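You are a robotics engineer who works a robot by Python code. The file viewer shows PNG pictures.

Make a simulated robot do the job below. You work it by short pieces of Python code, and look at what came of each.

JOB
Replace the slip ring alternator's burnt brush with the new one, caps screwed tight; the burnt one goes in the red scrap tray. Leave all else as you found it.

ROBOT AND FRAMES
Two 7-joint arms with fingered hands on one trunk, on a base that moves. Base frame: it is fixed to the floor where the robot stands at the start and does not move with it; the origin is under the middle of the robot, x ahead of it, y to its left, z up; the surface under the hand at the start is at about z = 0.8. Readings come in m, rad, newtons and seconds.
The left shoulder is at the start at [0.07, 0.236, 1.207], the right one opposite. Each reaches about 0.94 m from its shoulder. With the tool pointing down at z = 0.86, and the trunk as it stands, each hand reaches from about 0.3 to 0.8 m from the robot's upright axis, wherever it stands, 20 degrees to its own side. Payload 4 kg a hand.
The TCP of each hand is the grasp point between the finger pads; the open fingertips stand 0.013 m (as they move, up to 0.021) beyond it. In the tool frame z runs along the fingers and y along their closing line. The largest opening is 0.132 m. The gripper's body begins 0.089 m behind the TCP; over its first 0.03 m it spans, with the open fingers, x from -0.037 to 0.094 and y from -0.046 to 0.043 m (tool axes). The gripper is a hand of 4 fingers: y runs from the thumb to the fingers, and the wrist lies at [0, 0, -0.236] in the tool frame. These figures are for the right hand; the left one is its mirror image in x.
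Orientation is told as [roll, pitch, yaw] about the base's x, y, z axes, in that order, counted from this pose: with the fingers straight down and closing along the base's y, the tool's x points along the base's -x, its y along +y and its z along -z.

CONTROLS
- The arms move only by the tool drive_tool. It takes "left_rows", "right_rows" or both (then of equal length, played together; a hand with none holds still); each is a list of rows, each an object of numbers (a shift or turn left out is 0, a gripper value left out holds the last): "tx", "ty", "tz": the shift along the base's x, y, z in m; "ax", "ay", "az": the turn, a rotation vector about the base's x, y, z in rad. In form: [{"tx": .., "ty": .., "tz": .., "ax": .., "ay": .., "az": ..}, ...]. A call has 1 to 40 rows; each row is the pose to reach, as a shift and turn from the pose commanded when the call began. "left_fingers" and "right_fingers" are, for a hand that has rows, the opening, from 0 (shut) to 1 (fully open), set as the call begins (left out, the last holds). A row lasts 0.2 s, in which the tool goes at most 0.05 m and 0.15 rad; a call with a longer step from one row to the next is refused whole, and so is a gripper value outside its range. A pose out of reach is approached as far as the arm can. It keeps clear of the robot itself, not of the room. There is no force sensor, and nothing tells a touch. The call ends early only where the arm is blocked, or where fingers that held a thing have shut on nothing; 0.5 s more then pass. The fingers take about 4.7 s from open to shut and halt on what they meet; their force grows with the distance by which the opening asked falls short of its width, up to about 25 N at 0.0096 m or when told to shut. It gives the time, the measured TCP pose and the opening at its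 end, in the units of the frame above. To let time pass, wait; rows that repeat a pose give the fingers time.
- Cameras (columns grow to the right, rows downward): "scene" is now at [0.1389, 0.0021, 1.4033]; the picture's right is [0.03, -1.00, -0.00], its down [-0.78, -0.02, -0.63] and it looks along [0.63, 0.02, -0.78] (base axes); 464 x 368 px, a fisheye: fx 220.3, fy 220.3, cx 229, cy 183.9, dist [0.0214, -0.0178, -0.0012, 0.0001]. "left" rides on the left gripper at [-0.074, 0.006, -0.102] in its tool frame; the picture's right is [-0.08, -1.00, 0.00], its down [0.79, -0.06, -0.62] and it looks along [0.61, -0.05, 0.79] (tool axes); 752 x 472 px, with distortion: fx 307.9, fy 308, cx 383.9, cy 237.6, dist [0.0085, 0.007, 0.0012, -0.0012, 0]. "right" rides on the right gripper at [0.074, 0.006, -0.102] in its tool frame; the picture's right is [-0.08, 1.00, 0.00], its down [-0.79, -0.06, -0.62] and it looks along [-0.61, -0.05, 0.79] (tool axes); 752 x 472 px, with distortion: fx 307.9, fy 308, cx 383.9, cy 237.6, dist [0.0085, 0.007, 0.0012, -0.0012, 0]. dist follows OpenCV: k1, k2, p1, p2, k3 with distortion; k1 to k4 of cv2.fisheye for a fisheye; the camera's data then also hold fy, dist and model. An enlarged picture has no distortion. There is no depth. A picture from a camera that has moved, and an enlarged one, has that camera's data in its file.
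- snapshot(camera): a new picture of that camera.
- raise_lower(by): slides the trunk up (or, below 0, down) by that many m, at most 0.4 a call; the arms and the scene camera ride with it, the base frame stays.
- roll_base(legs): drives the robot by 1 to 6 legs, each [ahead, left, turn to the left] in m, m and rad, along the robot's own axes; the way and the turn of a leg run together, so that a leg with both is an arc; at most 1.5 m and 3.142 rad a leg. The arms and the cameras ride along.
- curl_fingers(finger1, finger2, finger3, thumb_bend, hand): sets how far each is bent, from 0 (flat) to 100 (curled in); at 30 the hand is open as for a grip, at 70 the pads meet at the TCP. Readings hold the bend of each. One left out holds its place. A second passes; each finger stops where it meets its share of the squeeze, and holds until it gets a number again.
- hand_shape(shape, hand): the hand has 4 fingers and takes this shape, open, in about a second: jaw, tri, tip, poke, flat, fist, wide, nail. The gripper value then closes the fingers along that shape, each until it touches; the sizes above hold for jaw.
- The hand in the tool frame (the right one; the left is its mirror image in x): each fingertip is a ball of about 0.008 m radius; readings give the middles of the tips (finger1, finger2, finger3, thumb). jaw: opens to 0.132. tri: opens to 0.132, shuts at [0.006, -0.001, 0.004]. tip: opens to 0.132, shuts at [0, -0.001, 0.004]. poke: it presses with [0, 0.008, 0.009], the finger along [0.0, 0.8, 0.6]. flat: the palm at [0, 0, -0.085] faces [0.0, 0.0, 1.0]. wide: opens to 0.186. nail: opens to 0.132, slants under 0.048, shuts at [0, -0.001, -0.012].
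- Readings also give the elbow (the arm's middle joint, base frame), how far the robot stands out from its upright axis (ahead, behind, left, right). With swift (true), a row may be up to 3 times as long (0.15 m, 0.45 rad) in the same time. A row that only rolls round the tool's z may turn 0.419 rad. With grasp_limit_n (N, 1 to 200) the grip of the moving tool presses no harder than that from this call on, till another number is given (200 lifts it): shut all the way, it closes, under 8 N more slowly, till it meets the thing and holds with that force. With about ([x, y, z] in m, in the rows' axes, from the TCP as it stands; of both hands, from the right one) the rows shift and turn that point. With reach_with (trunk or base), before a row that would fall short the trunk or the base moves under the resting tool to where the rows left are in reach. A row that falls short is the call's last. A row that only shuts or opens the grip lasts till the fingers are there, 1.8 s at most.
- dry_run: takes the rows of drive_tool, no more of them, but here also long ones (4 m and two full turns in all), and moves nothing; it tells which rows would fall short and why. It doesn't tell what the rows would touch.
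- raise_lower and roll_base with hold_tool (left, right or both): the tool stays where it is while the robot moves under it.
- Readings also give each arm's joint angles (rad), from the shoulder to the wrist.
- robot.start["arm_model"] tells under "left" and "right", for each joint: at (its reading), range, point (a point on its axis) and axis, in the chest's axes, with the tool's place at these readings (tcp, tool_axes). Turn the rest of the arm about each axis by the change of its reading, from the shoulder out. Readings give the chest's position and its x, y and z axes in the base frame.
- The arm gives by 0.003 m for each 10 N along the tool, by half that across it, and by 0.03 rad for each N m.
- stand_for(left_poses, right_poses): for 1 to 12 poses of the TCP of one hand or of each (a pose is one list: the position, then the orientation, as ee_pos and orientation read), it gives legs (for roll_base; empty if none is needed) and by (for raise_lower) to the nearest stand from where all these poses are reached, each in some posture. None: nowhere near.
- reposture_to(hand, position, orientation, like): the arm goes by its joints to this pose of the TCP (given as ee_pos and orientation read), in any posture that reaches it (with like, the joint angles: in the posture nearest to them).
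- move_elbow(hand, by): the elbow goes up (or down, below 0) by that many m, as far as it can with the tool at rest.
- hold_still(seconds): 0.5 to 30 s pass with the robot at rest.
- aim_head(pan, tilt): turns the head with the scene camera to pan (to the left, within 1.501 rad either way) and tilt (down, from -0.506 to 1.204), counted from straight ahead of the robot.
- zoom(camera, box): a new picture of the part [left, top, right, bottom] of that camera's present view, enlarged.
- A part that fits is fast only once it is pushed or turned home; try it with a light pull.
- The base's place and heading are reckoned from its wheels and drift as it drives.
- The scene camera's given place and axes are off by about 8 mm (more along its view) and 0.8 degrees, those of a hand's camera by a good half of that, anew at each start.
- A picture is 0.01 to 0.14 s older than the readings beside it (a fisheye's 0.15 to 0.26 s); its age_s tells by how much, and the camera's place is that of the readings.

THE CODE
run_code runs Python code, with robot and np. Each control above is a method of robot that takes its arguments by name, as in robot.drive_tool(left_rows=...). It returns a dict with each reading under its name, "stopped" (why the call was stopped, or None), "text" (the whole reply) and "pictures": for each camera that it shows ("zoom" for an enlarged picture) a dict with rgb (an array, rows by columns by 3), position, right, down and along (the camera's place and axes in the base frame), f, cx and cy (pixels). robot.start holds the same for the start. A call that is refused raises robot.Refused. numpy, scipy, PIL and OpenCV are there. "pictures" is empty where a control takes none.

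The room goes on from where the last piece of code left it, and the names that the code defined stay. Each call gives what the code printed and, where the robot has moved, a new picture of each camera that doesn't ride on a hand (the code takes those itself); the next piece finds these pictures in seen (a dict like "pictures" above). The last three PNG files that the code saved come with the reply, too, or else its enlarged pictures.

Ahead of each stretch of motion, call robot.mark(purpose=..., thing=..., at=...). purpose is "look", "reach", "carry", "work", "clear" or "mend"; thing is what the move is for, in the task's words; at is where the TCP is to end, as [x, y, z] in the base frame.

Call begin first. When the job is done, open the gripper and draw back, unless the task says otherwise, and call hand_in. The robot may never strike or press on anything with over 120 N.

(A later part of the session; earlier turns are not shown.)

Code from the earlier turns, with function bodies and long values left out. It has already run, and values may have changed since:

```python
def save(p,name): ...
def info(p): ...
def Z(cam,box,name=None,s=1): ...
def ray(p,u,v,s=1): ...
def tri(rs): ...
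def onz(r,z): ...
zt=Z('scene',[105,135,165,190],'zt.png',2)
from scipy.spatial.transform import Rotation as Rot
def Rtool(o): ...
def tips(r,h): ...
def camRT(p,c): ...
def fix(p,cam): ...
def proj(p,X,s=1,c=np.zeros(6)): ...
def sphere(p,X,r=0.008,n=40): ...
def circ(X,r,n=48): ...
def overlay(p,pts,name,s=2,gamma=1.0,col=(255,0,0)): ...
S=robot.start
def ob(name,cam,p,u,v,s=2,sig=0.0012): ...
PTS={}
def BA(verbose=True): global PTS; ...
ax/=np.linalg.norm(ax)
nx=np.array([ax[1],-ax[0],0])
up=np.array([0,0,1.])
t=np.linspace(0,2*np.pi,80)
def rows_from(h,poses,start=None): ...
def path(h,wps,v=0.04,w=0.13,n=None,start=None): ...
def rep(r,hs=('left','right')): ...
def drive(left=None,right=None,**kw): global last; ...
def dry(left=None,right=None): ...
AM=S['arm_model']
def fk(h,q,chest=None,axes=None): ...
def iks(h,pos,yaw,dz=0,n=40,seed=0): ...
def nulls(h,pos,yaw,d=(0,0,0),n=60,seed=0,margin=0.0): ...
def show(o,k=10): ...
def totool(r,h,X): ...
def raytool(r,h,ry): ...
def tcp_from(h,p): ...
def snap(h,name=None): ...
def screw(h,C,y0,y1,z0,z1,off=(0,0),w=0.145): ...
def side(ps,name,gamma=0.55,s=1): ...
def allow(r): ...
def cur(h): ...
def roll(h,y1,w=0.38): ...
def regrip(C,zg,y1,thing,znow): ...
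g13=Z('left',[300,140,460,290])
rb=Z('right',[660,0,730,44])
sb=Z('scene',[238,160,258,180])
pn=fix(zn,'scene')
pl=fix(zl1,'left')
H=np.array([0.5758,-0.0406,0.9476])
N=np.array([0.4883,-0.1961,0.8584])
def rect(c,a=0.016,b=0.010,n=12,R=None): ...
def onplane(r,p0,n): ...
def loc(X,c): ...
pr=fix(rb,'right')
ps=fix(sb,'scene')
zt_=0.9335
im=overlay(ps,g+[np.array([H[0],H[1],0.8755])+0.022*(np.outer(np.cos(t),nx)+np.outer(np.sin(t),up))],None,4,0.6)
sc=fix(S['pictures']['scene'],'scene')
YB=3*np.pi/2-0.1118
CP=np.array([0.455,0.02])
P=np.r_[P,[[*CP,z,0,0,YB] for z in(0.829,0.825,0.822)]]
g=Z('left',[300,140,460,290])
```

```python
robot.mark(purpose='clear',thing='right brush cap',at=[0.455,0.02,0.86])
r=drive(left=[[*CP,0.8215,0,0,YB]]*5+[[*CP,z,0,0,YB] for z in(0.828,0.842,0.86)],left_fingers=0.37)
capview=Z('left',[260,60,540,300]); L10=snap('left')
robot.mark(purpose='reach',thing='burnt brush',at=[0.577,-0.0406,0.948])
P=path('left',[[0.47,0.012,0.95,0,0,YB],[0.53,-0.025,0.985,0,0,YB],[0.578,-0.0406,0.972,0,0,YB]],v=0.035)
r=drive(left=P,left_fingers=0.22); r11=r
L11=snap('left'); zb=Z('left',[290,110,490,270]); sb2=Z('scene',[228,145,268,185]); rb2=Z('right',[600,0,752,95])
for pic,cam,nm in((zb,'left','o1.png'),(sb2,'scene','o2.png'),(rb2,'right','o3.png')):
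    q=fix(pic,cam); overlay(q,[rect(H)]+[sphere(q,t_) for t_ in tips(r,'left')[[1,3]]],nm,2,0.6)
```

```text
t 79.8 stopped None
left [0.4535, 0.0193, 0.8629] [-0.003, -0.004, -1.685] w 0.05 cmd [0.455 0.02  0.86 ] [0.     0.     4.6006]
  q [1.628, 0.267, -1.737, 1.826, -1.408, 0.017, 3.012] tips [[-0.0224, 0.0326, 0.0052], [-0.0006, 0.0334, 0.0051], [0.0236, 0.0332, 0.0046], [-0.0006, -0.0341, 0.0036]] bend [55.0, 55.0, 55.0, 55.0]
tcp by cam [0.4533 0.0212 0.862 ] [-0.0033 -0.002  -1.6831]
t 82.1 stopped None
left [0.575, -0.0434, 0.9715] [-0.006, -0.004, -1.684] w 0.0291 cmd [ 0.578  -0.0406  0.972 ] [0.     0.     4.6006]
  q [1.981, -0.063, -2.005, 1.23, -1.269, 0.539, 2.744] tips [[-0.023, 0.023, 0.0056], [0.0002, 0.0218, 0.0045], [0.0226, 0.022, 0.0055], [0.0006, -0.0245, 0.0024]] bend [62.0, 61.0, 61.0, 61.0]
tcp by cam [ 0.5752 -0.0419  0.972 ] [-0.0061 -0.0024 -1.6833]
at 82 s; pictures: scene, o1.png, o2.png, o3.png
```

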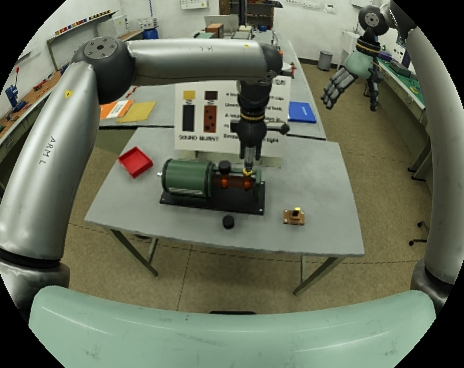

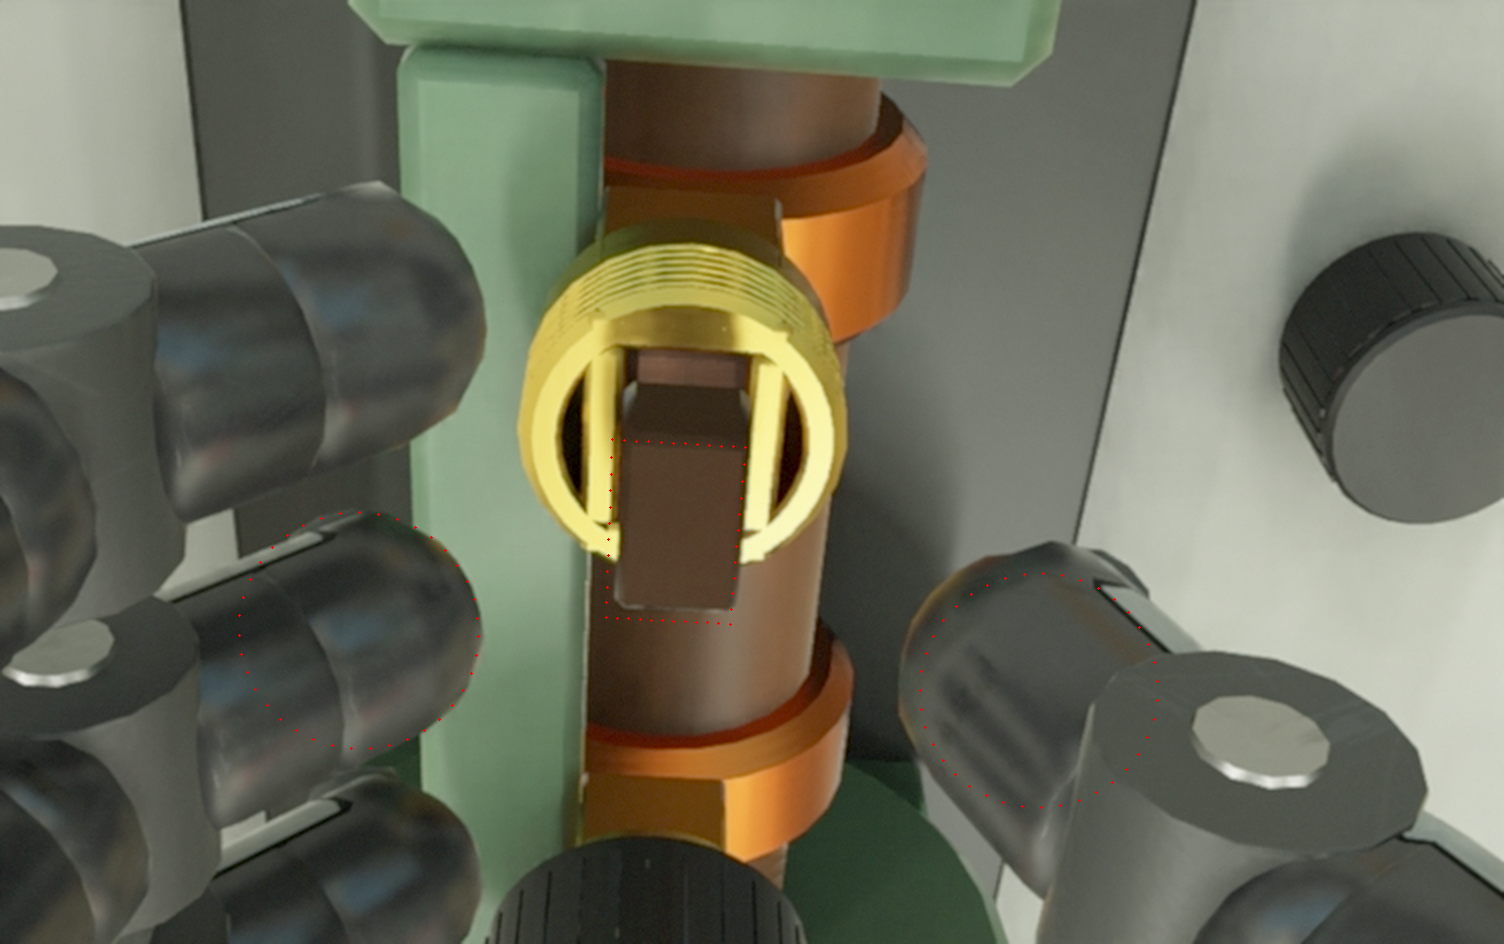

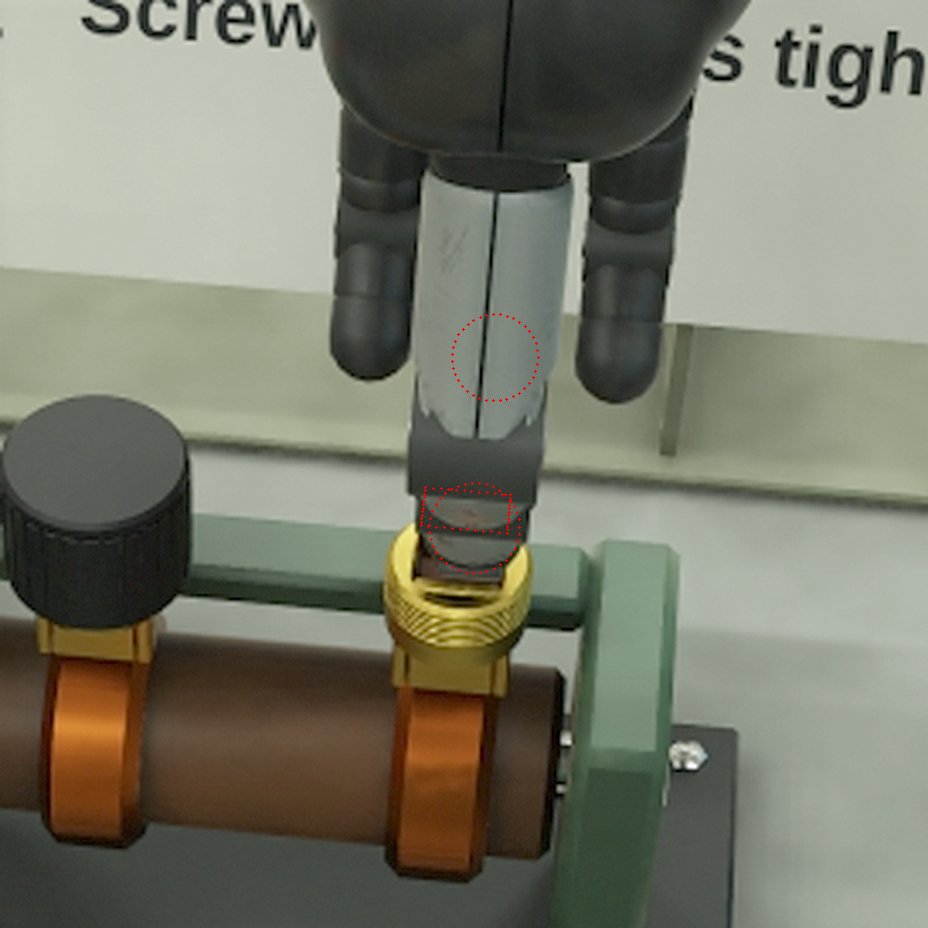

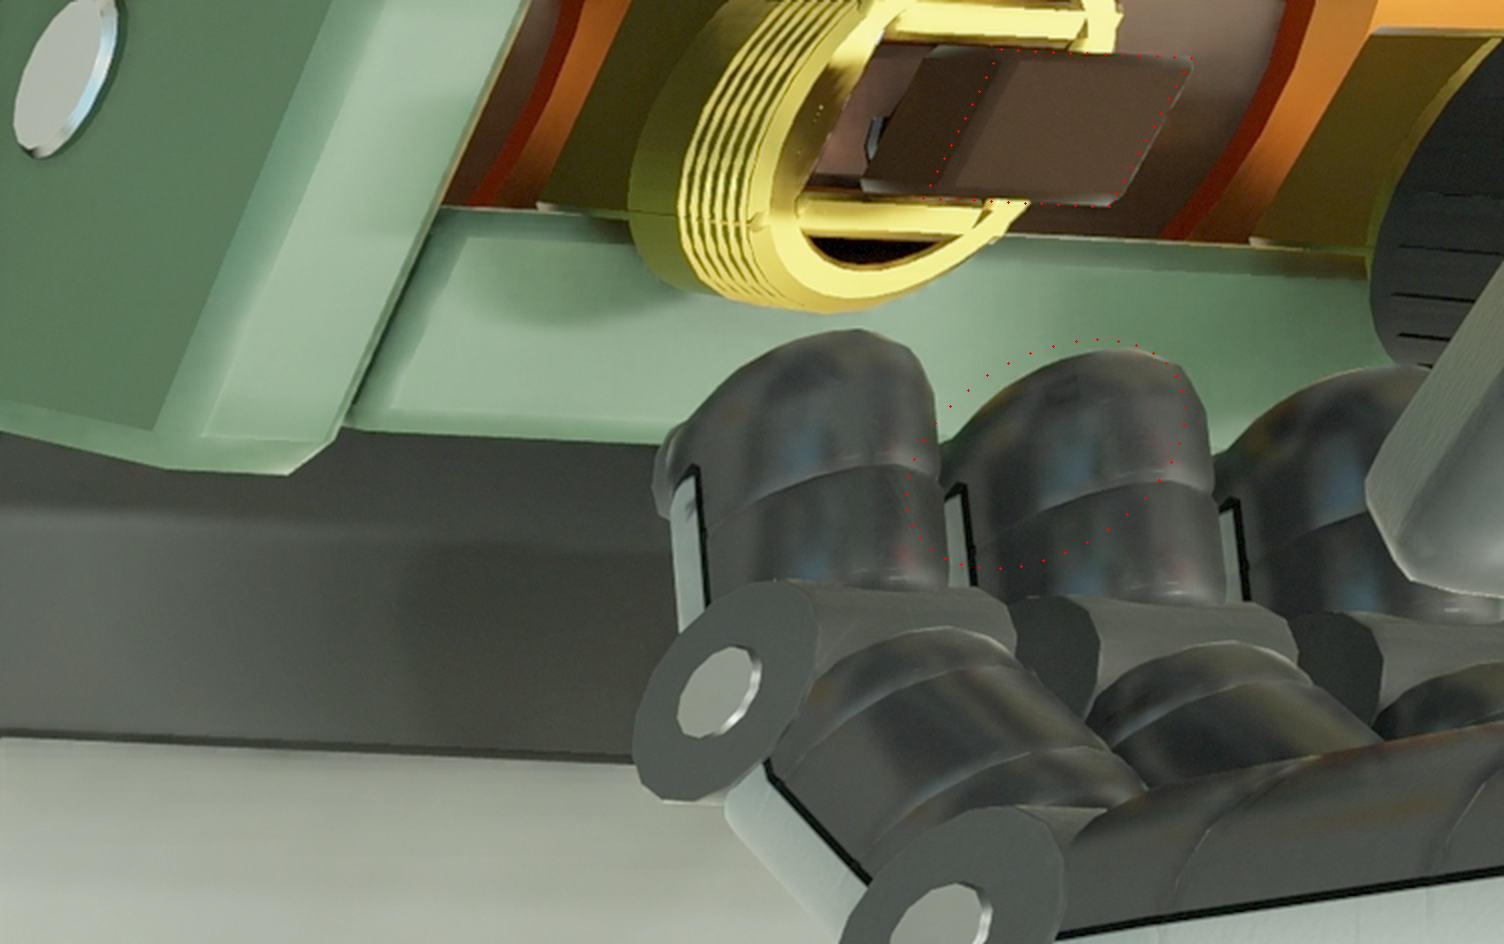

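```python
G=np.array([0.579,-0.039,0.948,0,0,YB])
r=drive(left=path('left',[G],v=0.01),left_fingers=0.16)
p=snap('left'); e=(tcp_from('left',p)[0]+r['left_ee_pos'])/2-[0.5762,-0.0408,0.948]; print(e)
if np.abs(e).max()<0.0016:
    r=drive(left=[G],left_fingers=0.0,grasp_limit_n=10)
L12=snap('left'); zb=Z('left',[290,110,490,270]); rb2=Z('right',[600,0,752,95])
for pic,cam,nm in((zb,'left','o1.png'),(rb2,'right','o3.png')):
    q=fix(pic,cam); overlay(q,[rect(H)],nm,1,0.6)
```

```text
t 84.1 stopped None
left [0.5772, -0.0391, 0.9486] [-0.004, -0.004, -1.684] w 0.0203 cmd [ 0.579 -0.039  0.948] [0.     0.     4.6006]
  q [1.937, -0.054, -2.012, 1.237, -1.248, 0.496, 2.749] tips [[-0.0228, 0.0194, 0.0058], [-0.0002, 0.0189, 0.0053], [0.0232, 0.019, 0.0054], [0.0005, -0.02, 0.0027]] bend [63.0, 64.0, 63.0, 64.0]
tcp by cam [ 0.5762 -0.039   0.9484] [-0.0039 -0.0005 -1.6839]
[0.0005 0.0018 0.0005]
tcp by cam [ 0.5762 -0.039   0.9484] [-0.0039 -0.0005 -1.6839]
at 84 s; pictures: scene, o1.png, o3.png
```

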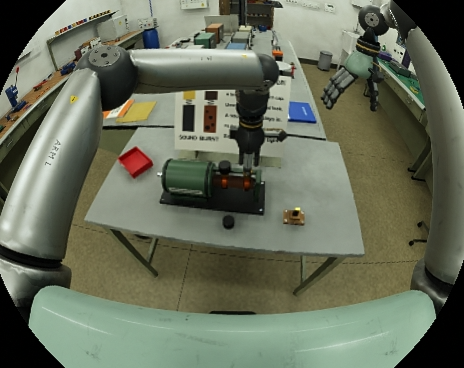

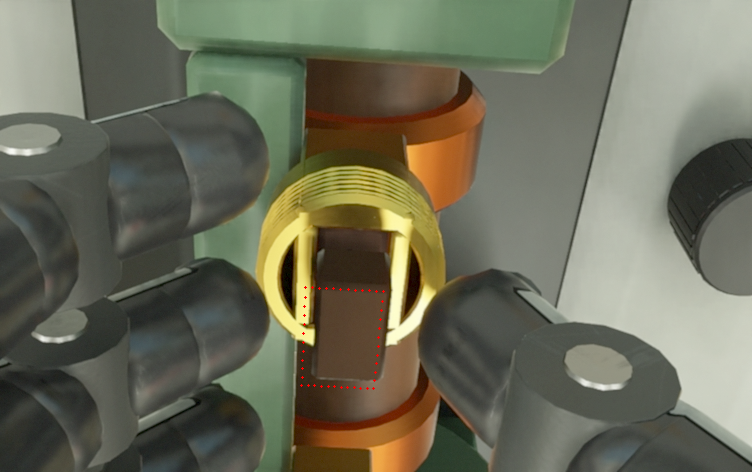

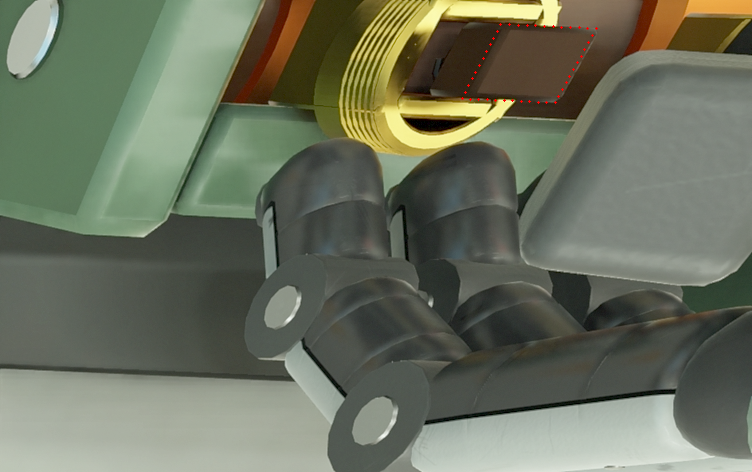

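```python
G=np.array([0.5783,-0.0407,0.948,0,0,YB])
r=drive(left=[G,G,G,G],left_fingers=0.0,grasp_limit_n=10)
za=Z('left',[290,110,490,270]); snap('left')
tp=np.array(r['left_fingertips']); gap=tp[1,1]-tp[3,1]; print(gap)
if 0.022<gap<0.030:
    robot.mark(purpose='work',thing='burnt brush',at=[0.578,-0.0407,1.0])
    r=drive(left=path('left',[G+[0,0,0.052,0,0,0]],v=0.009))
zb=Z('left',[290,110,490,270]); snap('left'); side([za,zb],'o1.png'); sb3=Z('scene',[228,145,268,185],'o2.png',2); rb3=Z('right',[600,0,752,95],'o3.png')
```

```text
t 85.4 stopped None
left [0.5771, -0.041, 0.9489] [-0.004, -0.004, -1.684] w 0.0044 cmd [ 0.5783 -0.0407  0.948 ] [0.     0.     4.6006]
  q [1.939, -0.058, -2.011, 1.234, -1.248, 0.497, 2.751] tips [[-0.0231, 0.0054, 0.0043], [-0.0002, 0.0122, 0.0052], [0.0235, 0.0062, 0.0044], [-0.0004, -0.0119, 0.0029]] bend [71.0, 68.0, 71.0, 68.0]
tcp by cam [ 0.5769 -0.04    0.949 ] [-0.0054 -0.0017 -1.6831]
0.024100000000000003
t 87.5 stopped None
left [0.5772, -0.0429, 1.0003] [-0.004, -0.004, -1.684] w 0.0031 cmd [ 0.5783 -0.0407  1.    ] [0.     0.     4.6006]
  q [2.032, -0.068, -1.998, 1.211, -1.302, 0.59, 2.719] tips [[-0.0221, 0.0036, 0.0034], [0.0001, 0.0132, 0.0062], [0.0229, 0.0027, 0.0033], [-0.0008, -0.0102, 0.003]] bend [73.0, 67.0, 73.0, 69.0]
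tcp by cam [ 0.578  -0.0415  1.0013] [-0.0036 -0.0024 -1.6841]
at 87 s; pictures: scene, o1.png, o2.png, o3.png
```

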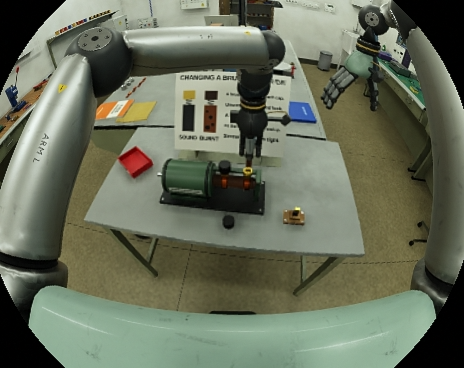

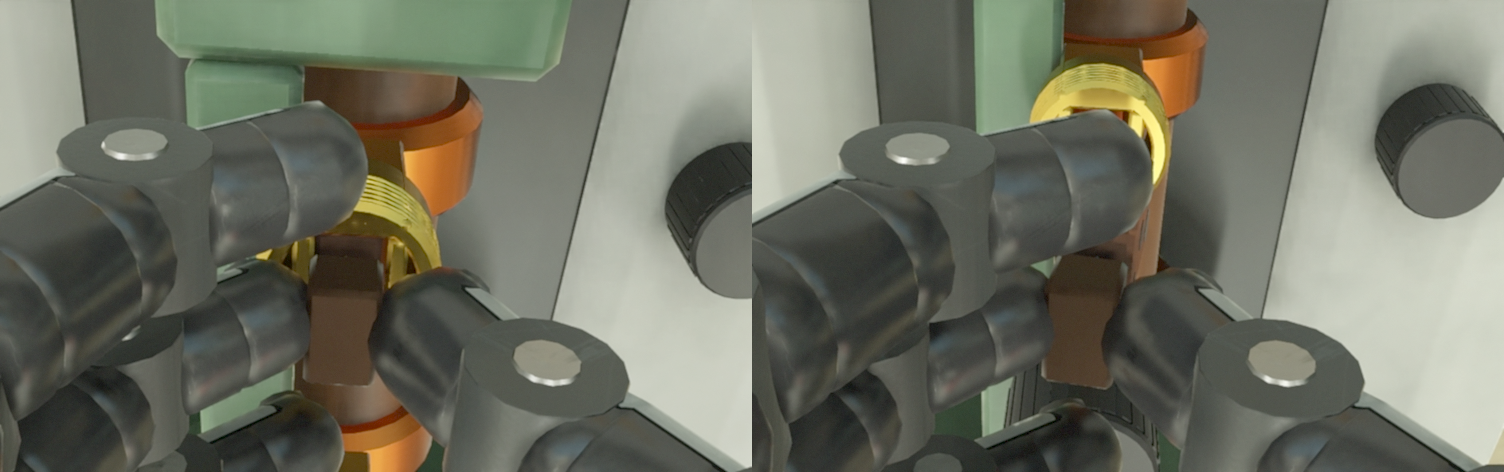

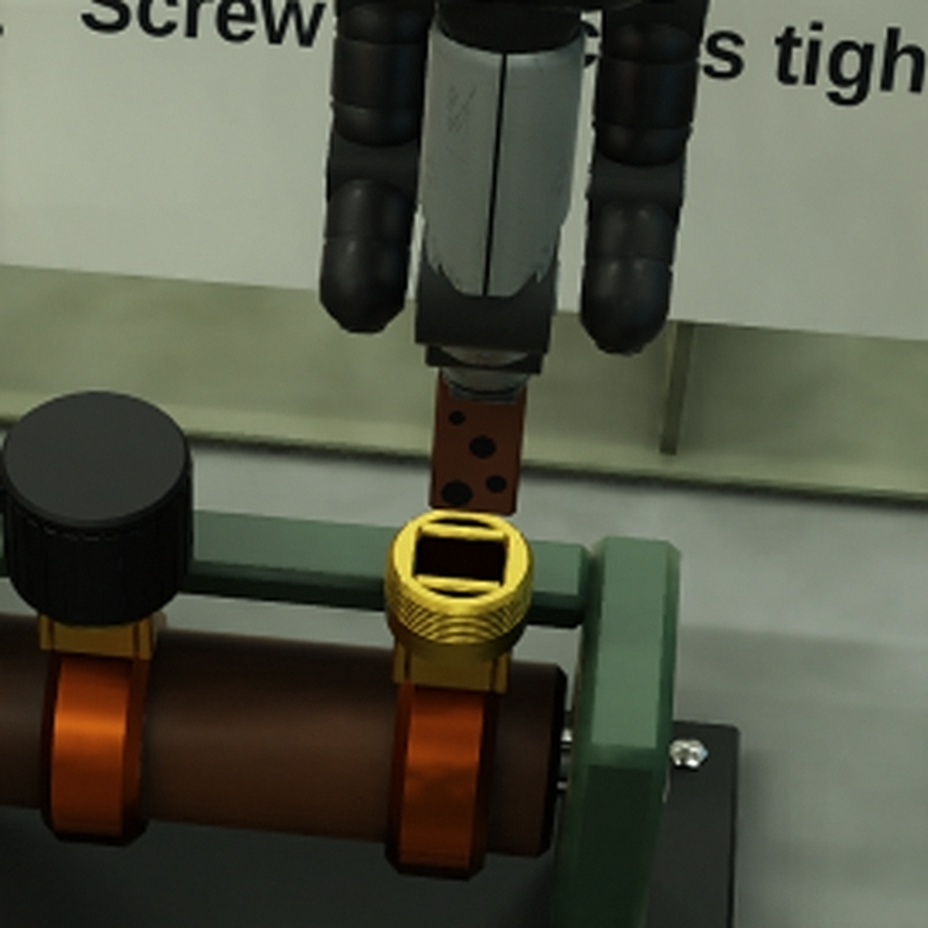

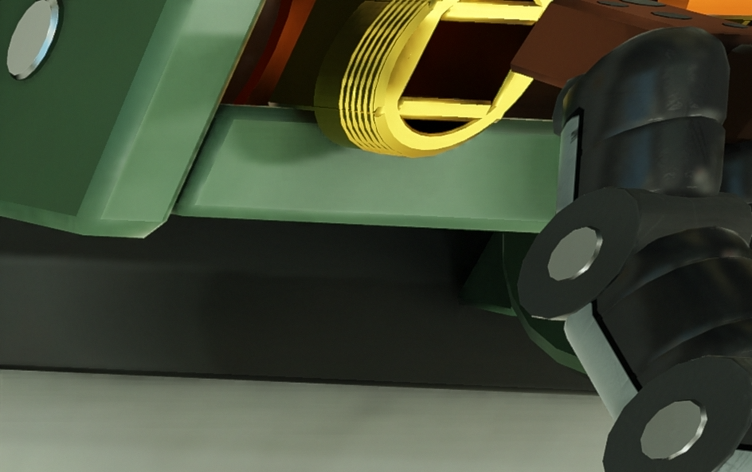

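```python
ps=fix(sb3,'scene'); pr=fix(rb3,'right')
X=tri([ray(ps,515,514,2),ray(pr,553,0)]); print('bottom front right',X, totool(r,'left',X[0]))
tc=np.array([onz(ray(fix(zt,'scene'),*uv,2),PTS['tray1'][2]) for uv in [(461,632),(232,416),(509,265),(745,458)]]); print(tc,PTS['tray1b'])
TC=tc.mean(0); lg=tc[1]-tc[0]; lg/=np.linalg.norm(lg)
def tilted(pos,yaw,rv):
    R=Rot.from_rotvec(rv)*Rot.from_euler('z',yaw); e=R.as_euler('xyz'); e[2]+=2*np.pi*round((yaw-e[2])/2/np.pi); return np.r_[pos,e]
tax=np.cross(lg,up)  # rotates -z toward lg
print(Rot.from_rotvec(tax*0.5).apply([0,0,-1]))
Tf=tilted([0,0,0],YB,tax*0.55); bot=Rtool(Tf[3:])@[0,-0.005,0.048]; print(bot)
Tf[:3]=np.r_[TC[:2]+lg[:2]*0.018,0.810]-bot; print(Tf)
P=path('left',[tilted([0.585,0.0,1.03],YB,tax*0.03),tilted([0.65,0.26,1.02],YB,tax*0.35),tilted(Tf[:3]+[-0.012,-0.02,0.08],YB,tax*0.53),Tf],v=0.032)
print(len(P)); print(P[:8,:3]); d=dry(left=P)
if 'every row' in d['text']:
    robot.mark(purpose='carry',thing='burnt brush',at=[float(x) for x in Tf[:3]])
    r=drive(left=P); L13=snap('left','L.png'); zt2=Z('scene',[105,125,165,185],'o2.png',2)
```

```text
bottom front right (array([ 0.5666, -0.0487,  0.956 ]), [0.0003, 0.0003]) [-0.0068 -0.0097  0.0444]
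[[0.6557 0.3951 0.8303]
 [0.7463 0.497  0.8303]
 [0.8191 0.4318 0.8303]
 [0.7288 0.3301 0.8303]] [0.6551 0.3951 0.8011]
[ 0.3185  0.3583 -0.8776]
[ 0.012   0.0196 -0.0424]
[0.7375 0.4073 0.8524 0.34   0.4411 4.6775]
21
[[ 0.5794 -0.0334  1.007 ]
 [ 0.5817 -0.0189  1.0212]
 [ 0.5867  0.0089  1.03  ]
 [ 0.5925  0.039   1.0297]
 [ 0.5985  0.069   1.0292]
 [ 0.6049  0.0989  1.0285]
 [ 0.6117  0.1288  1.0276]
 [ 0.6189  0.1585  1.0264]]
every row is in reach
left fingertips at the last pose, as now bent (base frame): [[0.739, 0.386, 0.842], [0.75, 0.407, 0.852], [0.741, 0.428, 0.861], [0.728, 0.41, 0.848]]
t 92.8 stopped None
left [0.7363, 0.4064, 0.8544] [0.339, 0.438, -1.613] w 0.0021 cmd [0.7375 0.4073 0.8524] [0.34   0.4411 4.6775]
  q [1.702, 0.529, -2.157, 1.101, -1.077, -0.216, 2.068] tips [[-0.0221, 0.0036, 0.0034], [0.0002, 0.0115, 0.0068], [0.0223, 0.0022, 0.0025], [-0.0008, -0.0102, 0.003]] bend [73.0, 67.0, 73.0, 69.0]
tcp by cam [0.7355 0.4085 0.853 ] [ 0.3404  0.4407 -1.6112]
at 93 s; pictures: scene, L.png, o2.png
```

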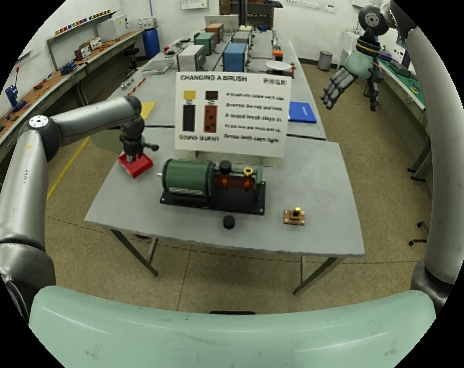

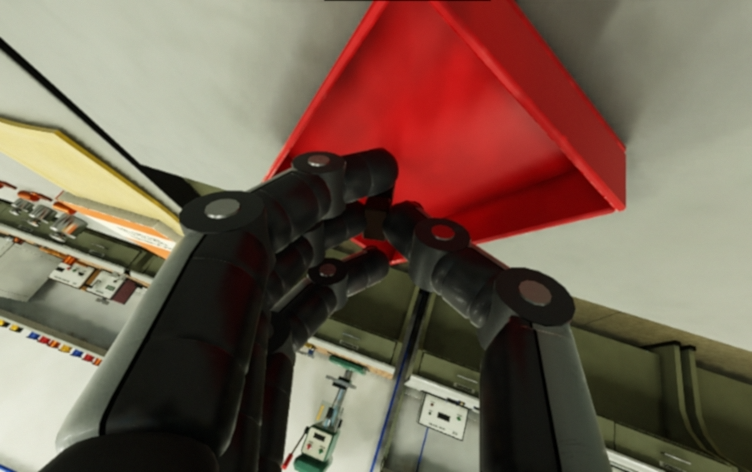

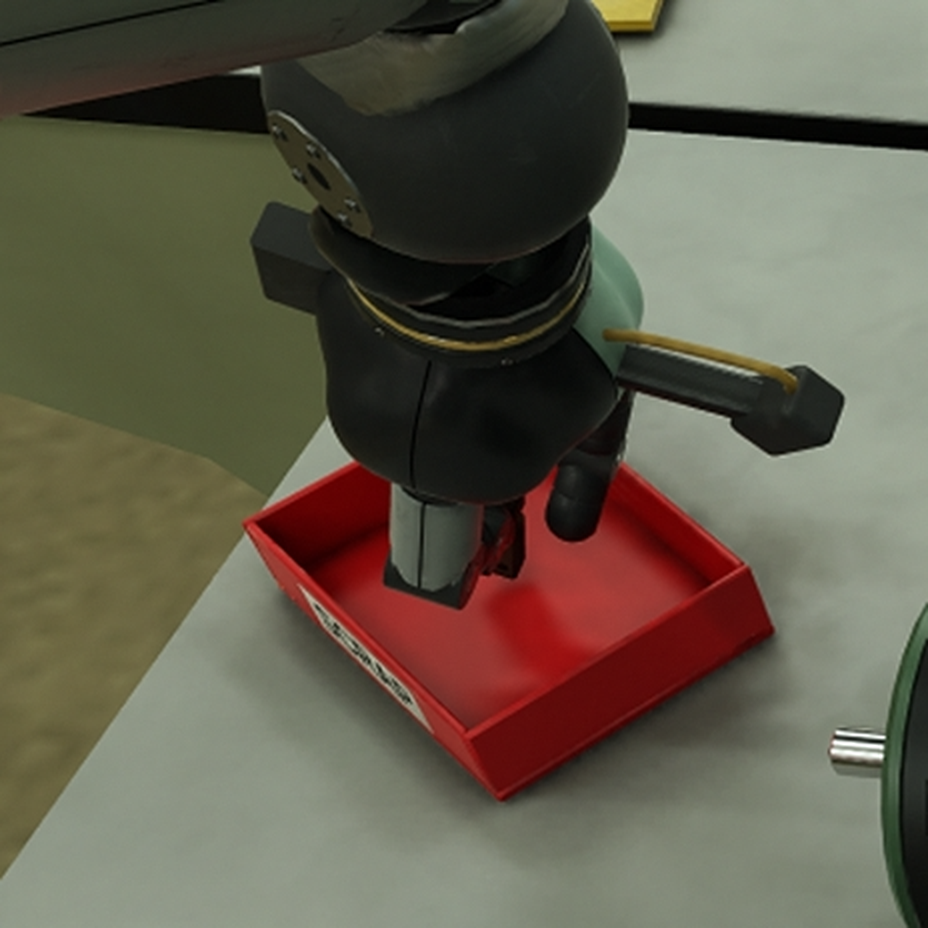

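```python
T2=Tf+[0,0,-0.004,0,0,0]
robot.mark(purpose='clear',thing='burnt brush',at=[0.53,0.29,1.01])
r=drive(left=[T2]*5,left_fingers=0.37)
P=path('left',[tilted(Tf[:3]+[-0.03,-0.025,0.075],YB,tax*0.5),tilted([0.62,0.34,1.005],YB,tax*0.25),[0.53,0.29,1.01,0,0,YB]],v=0.035)
d=dry(left=P)
if 'every row' in d['text']: r=drive(left=P)
zt3=Z('scene',[105,135,165,190],'o2.png',2); L14=snap('left','L.png')
for yw in(YB-2*np.pi,YB-np.pi):
    print(yw); show(nulls('right',np.array([0.47,-0.24,1.03]),yw,n=200),5); show(nulls('right',np.array([N[0],N[1],0.86]),yw,n=200),5);  show(nulls('right',np.array([H[0],H[1],0.98]),yw,n=200),5)
```

```text
t 94.3 stopped None
left [0.7355, 0.4069, 0.8483] [0.339, 0.438, -1.613] w 0.0443 cmd [0.7375 0.4073 0.8484] [0.34   0.4411 4.6775]
  q [1.693, 0.531, -2.157, 1.101, -1.072, -0.22, 2.07] tips [[-0.0232, 0.0308, 0.0058], [-0.0003, 0.0316, 0.0047], [0.0231, 0.0304, 0.0062], [-0.0002, -0.0322, 0.0043]] bend [56.0, 56.0, 56.0, 57.0]
every row is in reach
left fingertips at the last pose, as now bent (base frame): [[0.556, 0.263, 1.005], [0.56, 0.286, 1.006], [0.561, 0.309, 1.005], [0.497, 0.293, 1.007]]
t 97.1 stopped None
left [0.528, 0.29, 1.0113] [0.0, -0.007, -1.684] w 0.0484 cmd [0.53 0.29 1.01] [ 0.     -0.      4.6006]
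  q [2.286, 0.754, -2.239, 1.805, -1.311, 0.456, 2.398] tips [[-0.023, 0.0321, 0.0054], [-0.0003, 0.0316, 0.0047], [0.0231, 0.0314, 0.0049], [-0.0004, -0.0333, 0.004]] bend [55.0, 55.0, 55.0, 55.0]
tcp by cam [0.526  0.2908 1.0113] [-0.0004 -0.0059 -1.6839]
-1.6825963267948962
[ 2.5028  0.6575 -2.3885  2.0532 -1.1071  0.543   2.9074] [ 0.2607 -0.431   1.4246] [ 0.4318 -0.2263  1.3335]
[ 2.4139  0.7159 -2.2552  2.0403 -1.2314  0.5051  2.878 ] [ 0.2703 -0.4453  1.4014] [ 0.4347 -0.2261  1.335 ]
[-0.5839  2.5314  0.6651  2.0614 -1.0155  0.5677  2.9309] [ 0.2541 -0.4189  1.4402] [ 0.43   -0.2266  1.3325]
[-0.9047  2.3516  1.1353  2.0171 -1.4294  0.4344  2.8387] [ 0.2868 -0.4625  1.3602] [ 0.4398 -0.2267  1.3375]
[-0.9252  2.3458  1.1631  2.0145 -1.4493  0.4264  2.8355] [ 0.2885 -0.4637  1.3557] [ 0.4403 -0.2268  1.3378]
[ 2.1016  0.491  -2.4479  1.9625 -0.8526  0.2194  3.0253] [ 0.3551 -0.3818  1.346 ] [ 0.4717 -0.1922  1.1729]
[ 2.0346  0.5505 -2.3389  1.9519 -0.9614  0.1864  2.9881] [ 0.3556 -0.3981  1.3252] [ 0.4743 -0.1923  1.1734]
[ 1.9707  0.5952 -2.2406  1.9421 -1.0513  0.1556  2.9586] [ 0.3558 -0.4101  1.3064] [ 0.4767 -0.1926  1.1738]
[ 1.835   0.6624 -2.0426  1.9223 -1.2132  0.0916  2.9096] [ 0.3552 -0.4273  1.2693] [ 0.4815 -0.1937  1.1745]
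[ 1.6681  0.7079 -1.8095  1.8988 -1.3812  0.0137  2.866 ] [ 0.3536 -0.4384  1.2272] [ 0.4873 -0.1957  1.1748]
[ 2.2914 -0.0213 -2.4961  1.538  -0.6443  0.7467 -3.0277] [ 0.3477 -0.2094  1.417 ] [ 0.5225 -0.0407  1.2739]
[ 2.2321  0.0319 -2.384   1.5126 -0.8162  0.7015 -3.1239] [ 0.3591 -0.2252  1.4027] [ 0.5254 -0.0358  1.2763]
[ 2.1256  0.1016 -2.2001  1.4642 -1.0642  0.6061  3.0245] [ 0.3762 -0.2457  1.3747] [ 0.5323 -0.0305  1.2808]
[ 2.0295  0.1449 -2.0419  1.42   -1.2444  0.5072  2.9331] [ 0.3886 -0.2581  1.3482] [ 0.5396 -0.0286  1.2849]
[ 1.9283  0.1746 -1.877   1.3738 -1.4048  0.3917  2.8602] [ 0.3992 -0.2665  1.3197] [ 0.5481 -0.0291  1.2888]
1.4589963267948969
[ 2.5656  0.6034 -2.4892  2.0629 -1.002   0.5711 -0.2075] [ 0.2531 -0.4171  1.4424] [ 0.4297 -0.2268  1.3323]
[-0.634   2.4879  0.7453  2.0537 -1.0995  0.5451 -0.2326] [ 0.2601 -0.4301  1.4259] [ 0.4317 -0.2264  1.3334]
[-0.7114  2.435   0.8624  2.0424 -1.2104  0.5119 -0.2591] [ 0.2685 -0.4431  1.4055] [ 0.4342 -0.2262  1.3347]
[-0.7709  2.403   0.9486  2.0342 -1.2848  0.4873 -0.2755] [ 0.2745 -0.4507  1.3908] [ 0.436  -0.2263  1.3356]
[-0.9392  2.3417  1.1822  2.0128 -1.4631  0.4209 -0.3087] [ 0.2897 -0.4647  1.3526] [ 0.4407 -0.227   1.3379]
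[ 1.9798  0.5898 -2.2544  1.9435 -1.0392  0.1599 -0.1794] [ 0.3557 -0.4087  1.309 ] [ 0.4763 -0.1926  1.1738]
[ 1.8194  0.6686 -2.0204  1.9202 -1.2302  0.0842 -0.237 ] [ 0.3551 -0.4288  1.2651] [ 0.4821 -0.194   1.1745]
[ 1.7677  0.6854 -1.9477  1.9129 -1.284   0.0601 -0.2517] [ 0.3546 -0.433   1.2519] [ 0.4839 -0.1946  1.1746]
[ 1.663   0.7091 -1.8024  1.8981 -1.386   0.0113 -0.277 ] [ 0.3535 -0.4387  1.2259] [ 0.4875 -0.1959  1.1748]
[-1.1487  2.5606  0.8673  1.9454 -1.0215  0.1662 -0.1736] [ 0.3557 -0.4064  1.3128] [ 0.4758 -0.1926  1.1737]
[ 2.2149  0.0455 -2.3531  1.5052 -0.861   0.687  -0.0073] [ 0.3621 -0.2292  1.3983] [ 0.5264 -0.0348  1.277 ]
[ 2.1799  0.0699 -2.2919  1.4894 -0.9458  0.6565 -0.0538] [ 0.3679 -0.2364  1.3892] [ 0.5286 -0.0328  1.2785]
[ 2.0139  0.1509 -2.0164  1.4131 -1.271   0.4899 -0.2213] [ 0.3904 -0.2599  1.3438] [ 0.5409 -0.0287  1.2855]
[ 2.      0.1555 -1.9938  1.4068 -1.2939  0.4745 -0.2321] [ 0.392  -0.2612  1.3399] [ 0.542  -0.0286  1.2861]
[ 1.9129  0.1781 -1.8517  1.3671 -1.4273  0.3731 -0.2908] [ 0.4005 -0.2675  1.3153] [ 0.5495 -0.0295  1.2894]
at 97 s; pictures: scene, o2.png, L.png
```

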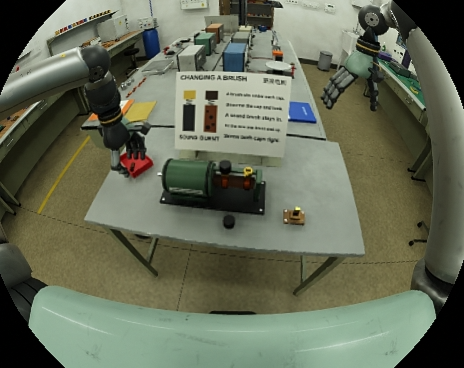

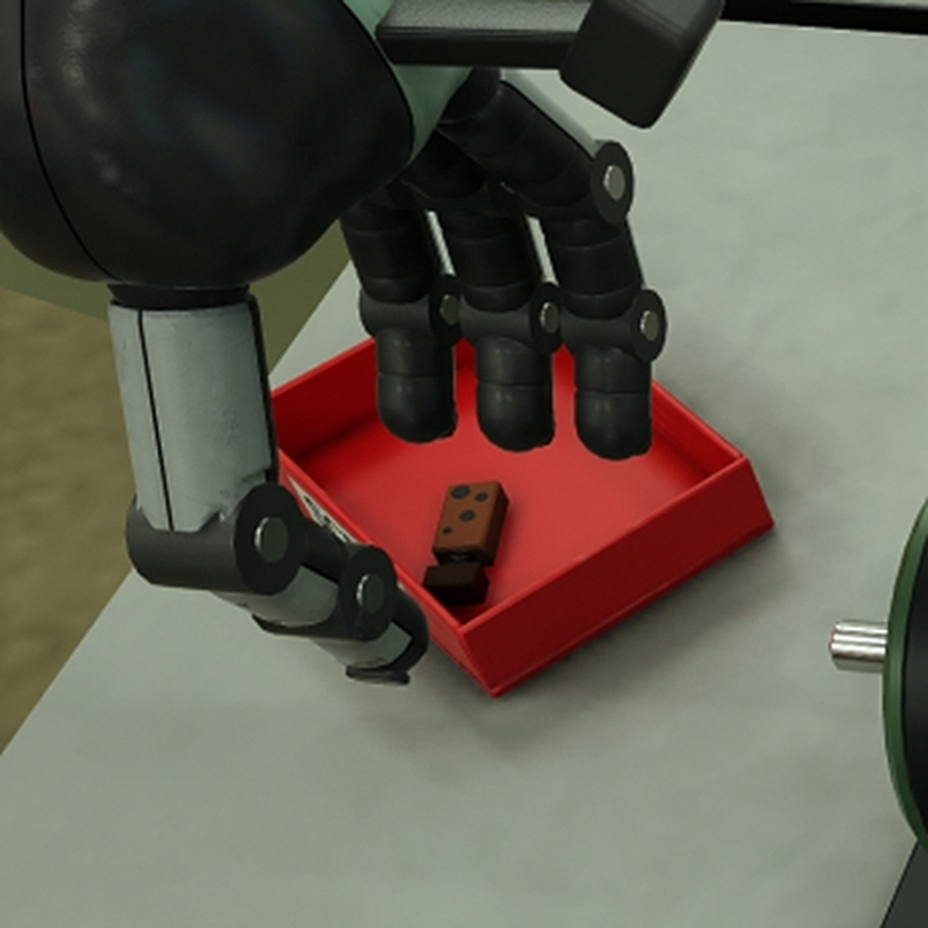

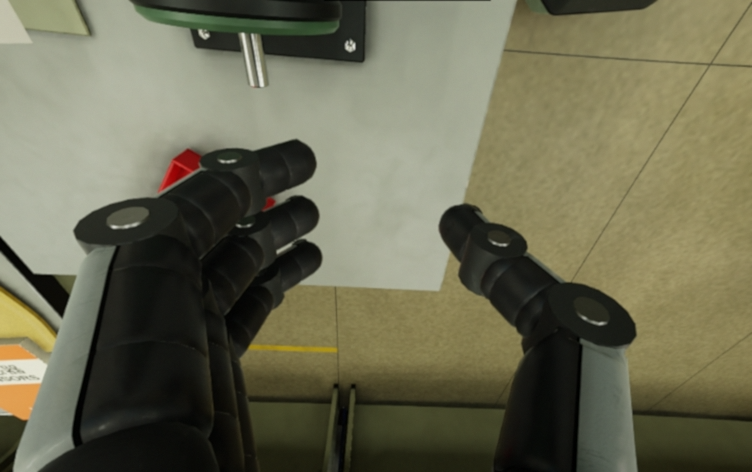

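```python
for th in(0.1,0.15,0.2,0.25,0.3,0.4):
    rv=-nx*th
    wp=[tilted([0.49,0.0,1.0],YB,rv*0.6),tilted(N+[0,0,0.04],YB,rv),tilted(N,YB,rv),tilted(N+[0,0,0.05],YB,rv),tilted([0.51,-0.15,1.0],YB,rv),tilted(H+[0,0,0.05],YB,rv),tilted(H,YB,rv)]
    print(th,Rot.from_rotvec(rv).apply([0,0,-1]),robot.dry_run(left_rows=rows_from('left',wp))['text'].split('\n')[0])
def nulls2(h,P,n=200,seed=0):
    rg=np.array(AM[h]['range']); rng=np.random.default_rng(seed); Rt=Rtool(P[3:]); pos=P[:3]; out=[]
    for i in range(n):
        q=rng.uniform(rg[:,0],rg[:,1]); ok=False
        for k in range(25):
            p,R,Pp,Ax=fk(h,q); e=np.r_[p-pos,0.3*Rot.from_matrix(R@Rt.T).as_rotvec()]
            if np.linalg.norm(e)<1e-4: ok=True;break
            J=np.r_[np.cross(Ax,p-Pp).T,0.3*Ax.T]; dq=-J.T@np.linalg.solve(J@J.T+1e-5*np.eye(6),e); q=q+dq*min(1,0.7/np.abs(dq).max())
        q=(q+np.pi)%(2*np.pi)-np.pi
        if ok and np.all(q[:6]>rg[:6,0]) and np.all(q[:6]<rg[:6,1]): out.append((q,Pp[3]))
    return sorted(out,key=lambda x:x[0][2])
for th in(0.2,0.3,0.4):
    print(th); show(nulls2('left',tilted(N,YB,-nx*th)),5); show(nulls2('left',tilted(H,YB,-nx*th)),5)
```

```text
0.1 [-0.0111 -0.0992 -0.995 ] every row is in reach
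0.15 [-0.0167 -0.1485 -0.9888] every row is in reach
0.2 [-0.0222 -0.1974 -0.9801] every row is in reach
0.25 [-0.0276 -0.2459 -0.9689] every row is in reach
0.3 [-0.033  -0.2937 -0.9553] every row is in reach
0.4 [-0.0435 -0.387  -0.9211] every row is in reach
0.2
[ 2.0125 -0.3809 -2.3673  1.3599 -0.4381  0.5336 -2.8566] [0.3642 0.0859 1.3211]
[ 1.8732 -0.2938 -2.1556  1.3103 -0.7557  0.4405 -3.0761] [0.3858 0.1098 1.2872]
[ 1.681  -0.2284 -1.8785  1.2254 -1.09    0.2507  2.9724] [0.4011 0.1276 1.234 ]
[ 1.568  -0.2127 -1.7117  1.1711 -1.2481  0.1088  2.8618] [0.4034 0.1317 1.2016]
[ 1.4404 -0.2137 -1.5129  1.1084 -1.403  -0.079   2.7571] [0.4007 0.1311 1.1655]
[ 2.2051 -0.07   -2.5169  1.4826 -0.3492  0.7061 -3.0582] [0.3636 0.1928 1.391 ]
[ 2.0292  0.0662 -2.1786  1.4169 -0.8397  0.591   2.9279] [0.3908 0.2327 1.345 ]
[ 1.9484  0.1005 -2.0413  1.3812 -1.0056  0.5194  2.8292] [0.3996 0.2424 1.3222]
[ 1.7326  0.1397 -1.6801  1.2801 -1.3569  0.2792  2.6342] [0.4148 0.2528 1.2597]
[ 1.6828  0.139  -1.5945  1.2559 -1.4255  0.2136  2.6007] [0.4167 0.2524 1.2452]
0.3
[ 2.0437 -0.3475 -2.4443  1.4345 -0.2312  0.4763 -2.7817] [0.3661 0.0982 1.3312]
[ 1.8606 -0.2096 -2.1532  1.3898 -0.6541  0.3848 -3.068 ] [0.3958 0.1375 1.2859]
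[ 1.5882 -0.1231 -1.7607  1.2917 -1.0983  0.1433  2.9096] [0.4115 0.1621 1.207 ]
[ 1.5254 -0.1175 -1.6691  1.2667 -1.1815  0.072   2.8528] [0.4113 0.1636 1.1884]
[ 1.2883 -0.1431 -1.3015  1.1663 -1.4578 -0.2541  2.6734] [0.3989 0.1559 1.1204]
[ 2.1668  0.0292 -2.4678  1.512  -0.3437  0.6643 -3.1049] [0.3721 0.226  1.3819]
[ 2.0502  0.1245 -2.2386  1.4771 -0.666   0.6016  2.9859] [0.388  0.2541 1.3501]
[ 1.8804  0.1964 -1.9471  1.4133 -1.0091  0.4709  2.7844] [0.4039 0.2745 1.3015]
[ 1.7016  0.2192 -1.65    1.3393 -1.2877  0.2905  2.6315] [0.4137 0.2804 1.2496]
[ 1.6181  0.2138 -1.5077  1.3027 -1.4015  0.1905  2.5755] [0.4161 0.2785 1.2253]
0.4
[ 2.0783 -0.351  -2.562   1.4877  0.0156  0.412  -2.6944] [0.3631 0.0998 1.3397]
[ 1.8613 -0.1446 -2.1881  1.4583 -0.5141  0.3475 -3.0486] [0.4015 0.16   1.287 ]
[ 1.5775 -0.0399 -1.7762  1.3777 -0.9803  0.1431  2.9177] [0.4164 0.1908 1.2029]
[ 1.4207 -0.0317 -1.5488  1.3247 -1.1825 -0.0152  2.7808] [0.4129 0.193  1.1559]
[ 1.1837 -0.0831 -1.1794  1.2349 -1.4516 -0.3249  2.6097] [0.3933 0.1776 1.0883]
[ 2.1683  0.0714 -2.5248  1.5433 -0.1811  0.6461 -3.0635] [0.3724 0.2421 1.3814]
[ 2.052   0.1826 -2.2803  1.5186 -0.5221  0.601   3.0184] [0.3866 0.275  1.3489]
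[ 1.862   0.2701 -1.9477  1.4592 -0.9123  0.4798  2.7904] [0.4019 0.2999 1.2943]
[ 1.6622  0.2926 -1.6166  1.386  -1.2224  0.3032  2.6189] [0.4108 0.3056 1.2367]
[ 1.5382  0.2773 -1.4051  1.3364 -1.3894  0.1654  2.5368] [0.413  0.3007 1.201 ]
at 97 s; pictures: scene
```

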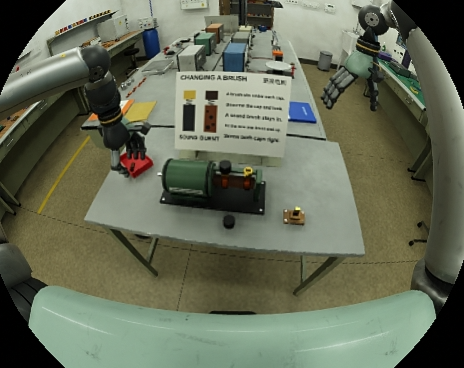

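```python
RV=(Rot.from_rotvec(-nx*0.2)*Rot.from_rotvec(-ax*0.09)).as_rotvec()
PIN=np.array([0,0,0.0042])
def pinch_pose(X,rv=None,yaw=YB):
    T=tilted([0,0,0],yaw,RV if rv is None else rv); T[:3]=np.array(X)-Rtool(T[3:])@PIN; return T
BIAS=np.array([0.002,0,-0.0005])
GN=pinch_pose(N-up*0.004+BIAS); print(GN, Rtool(GN[3:])@[0,-0.012,0.003],Rtool(GN[3:])@[0,0.012,0.0055])
P=path('left',[tilted([0.475,0.0,1.0],YB,RV*0.6),tilted([0.485,-0.17,0.945],YB,RV),GN+[0,0,0.028,0,0,0]],v=0.032)
print(len(P)); d=dry(left=np.r_[P,[GN]])
if 'every row' in d['text']:
    robot.mark(purpose='reach',thing='new brush',at=[float(x) for x in GN[:3]])
    r=robot.hand_shape(shape='tip',hand='left'); rep(r,['left'])
    r=drive(left=P,left_fingers=0.19); r15=r
    L15=snap('left','L.png'); zb=Z('left',[290,110,490,270]); sb2=Z('scene',[270,180,320,230])
    for pic,cam,nm in((zb,'left','o1.png'),(sb2,'scene','o2.png')):
        q=fix(pic,cam); overlay(q,[rect(N)]+[sphere(q,t_) for t_ in tips(r,'left')[[1,3]]],nm,2,0.6)
```

```text
[ 0.49   -0.1952  0.858   0.09   -0.2     4.6006] [-0.0117  0.0005 -0.004 ] [ 0.0123 -0.0023 -0.0043]
19
left hand would fall short: row 12, 13 (row 12: joint 5, 7 at its end (1 is at the shoulder); short by 0.021 m and 0.017 rad; another posture of the arm reaches the last pose; with reach_with the robot looks for a place from which the rows are in reach)
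left fingertips at the last pose, as now bent (base frame): [[0.518, -0.222, 0.861], [0.521, -0.2, 0.857], [0.523, -0.177, 0.852], [0.455, -0.194, 0.852]]
at 97 s; pictures: scene
```

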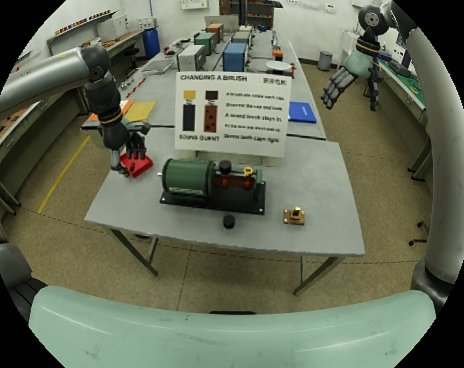

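```python
def marg(P):
    o=nulls2('left',P,120); q=np.array([x[0] for x in o])
    if not len(q): return None
    q7=q[:,6]%(2*np.pi); return round(float(3.0-q7.min()),2)
for th in(0.2,0.3,0.35):
    RV=(Rot.from_rotvec(-nx*th)*Rot.from_rotvec(-ax*0.09)).as_rotvec()
    GN=pinch_pose(N-up*0.004+BIAS)
    P=path('left',[tilted([0.505,0.02,1.0],YB,RV*0.9),tilted([0.493,-0.17,0.945],YB,RV),GN+[0,0,0.028,0,0,0]],v=0.032)
    back=[GN+[0,0,0.03,0,0,0],tilted([0.515,-0.165,0.965],YB,RV),tilted([0.555,-0.09,1.0],YB,RV),pinch_pose(H+up*0.04),pinch_pose(H-up*0.004)]
    print(th,[marg(x) for x in list(P[6::2])+[GN]+back]); print(robot.dry_run(left_rows=rows_from('left',np.r_[P,[GN],back]))['text'].split('\n')[0])
```

```text
0.2 [0.24, 0.12, 0.06, 0.04, 0.05, 0.1, 0.13, 0.16, 0.13, 0.12, 0.23, 0.3, 0.34]
every row is in reach
0.3 [0.27, 0.15, 0.09, 0.06, 0.04, 0.09, 0.21, 0.27, 2.97, 0.11, 0.23, 0.34, 0.37]
every row is in reach
0.35 [0.28, 0.19, 0.11, 0.08, 0.1, 0.16, 0.21, 0.28, 0.2, 0.16, 0.22, 0.36, 0.36]
every row is in reach
at 97 s; pictures: scene
```

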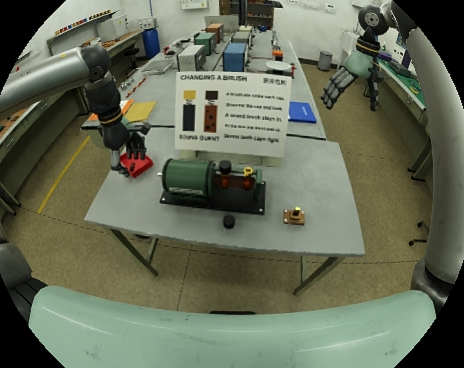

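```python
RV=(Rot.from_rotvec(-nx*0.25)*Rot.from_rotvec(-ax*0.09)).as_rotvec()
GN=pinch_pose(N-up*0.004+BIAS)
P=path('left',[tilted([0.505,0.02,1.0],YB-0.12,RV*0.9),tilted([0.493,-0.17,0.945],YB-0.08,RV),GN+[0,0,0.026,0,0,0]],v=0.028)
print(len(P)); d=dry(left=np.r_[P,[GN]])
if 'every row' in d['text']:
    robot.mark(purpose='reach',thing='new brush',at=[float(x) for x in GN[:3]])
    r=robot.hand_shape(shape='tip',hand='left'); rep(r,['left'])
    r=drive(left=P,left_fingers=0.19); r15=r
    L15=snap('left','L.png'); zb=Z('left',[290,110,490,270]); sb2=Z('scene',[270,180,320,230])
    for pic,cam,nm in((zb,'left','o1.png'),(sb2,'scene','o2.png')):
        q=fix(pic,cam); overlay(q,[rect(N)]+[sphere(q,t_) for t_ in tips(r,'left')[[1,3]]],nm,2,0.6)
```

```text
22
every row is in reach
left fingertips at the last pose, as now bent (base frame): [[0.518, -0.222, 0.863], [0.521, -0.2, 0.857], [0.523, -0.178, 0.851], [0.455, -0.194, 0.852]]
t 98.0 stopped None
left [0.5283, 0.2901, 1.0112] [0.0, -0.007, -1.684] w 0.1315 cmd [0.53 0.29 1.01] [ 0.     -0.      4.6006]
  q [2.286, 0.752, -2.239, 1.803, -1.311, 0.456, 2.396] tips [[-0.0224, 0.096, -0.0071], [0.0005, 0.0728, 0.0053], [0.0238, 0.1, -0.0101], [0.0002, -0.0721, 0.005]] bend [8.0, 30.0, 3.0, 31.0]
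t 103.6 stopped None
left [0.4885, -0.196, 0.8846] [0.087, -0.251, -1.681] w 0.0242 cmd [ 0.49  -0.195  0.884] [ 0.09   -0.25    4.6006]
  q [1.669, -0.131, -1.752, 1.391, -1.134, 0.073, 3.021] tips [[-0.023, 0.1017, -0.0117], [0.0009, 0.0204, 0.0045], [0.023, 0.1026, -0.0119], [0.0, -0.0216, 0.0043]] bend [1.0, 63.0, 2.0, 63.0]
tcp by cam [ 0.4873 -0.1964  0.885 ] [ 0.0865 -0.2514 -1.6815]
at 104 s; pictures: scene, L.png, o1.png, o2.png
```

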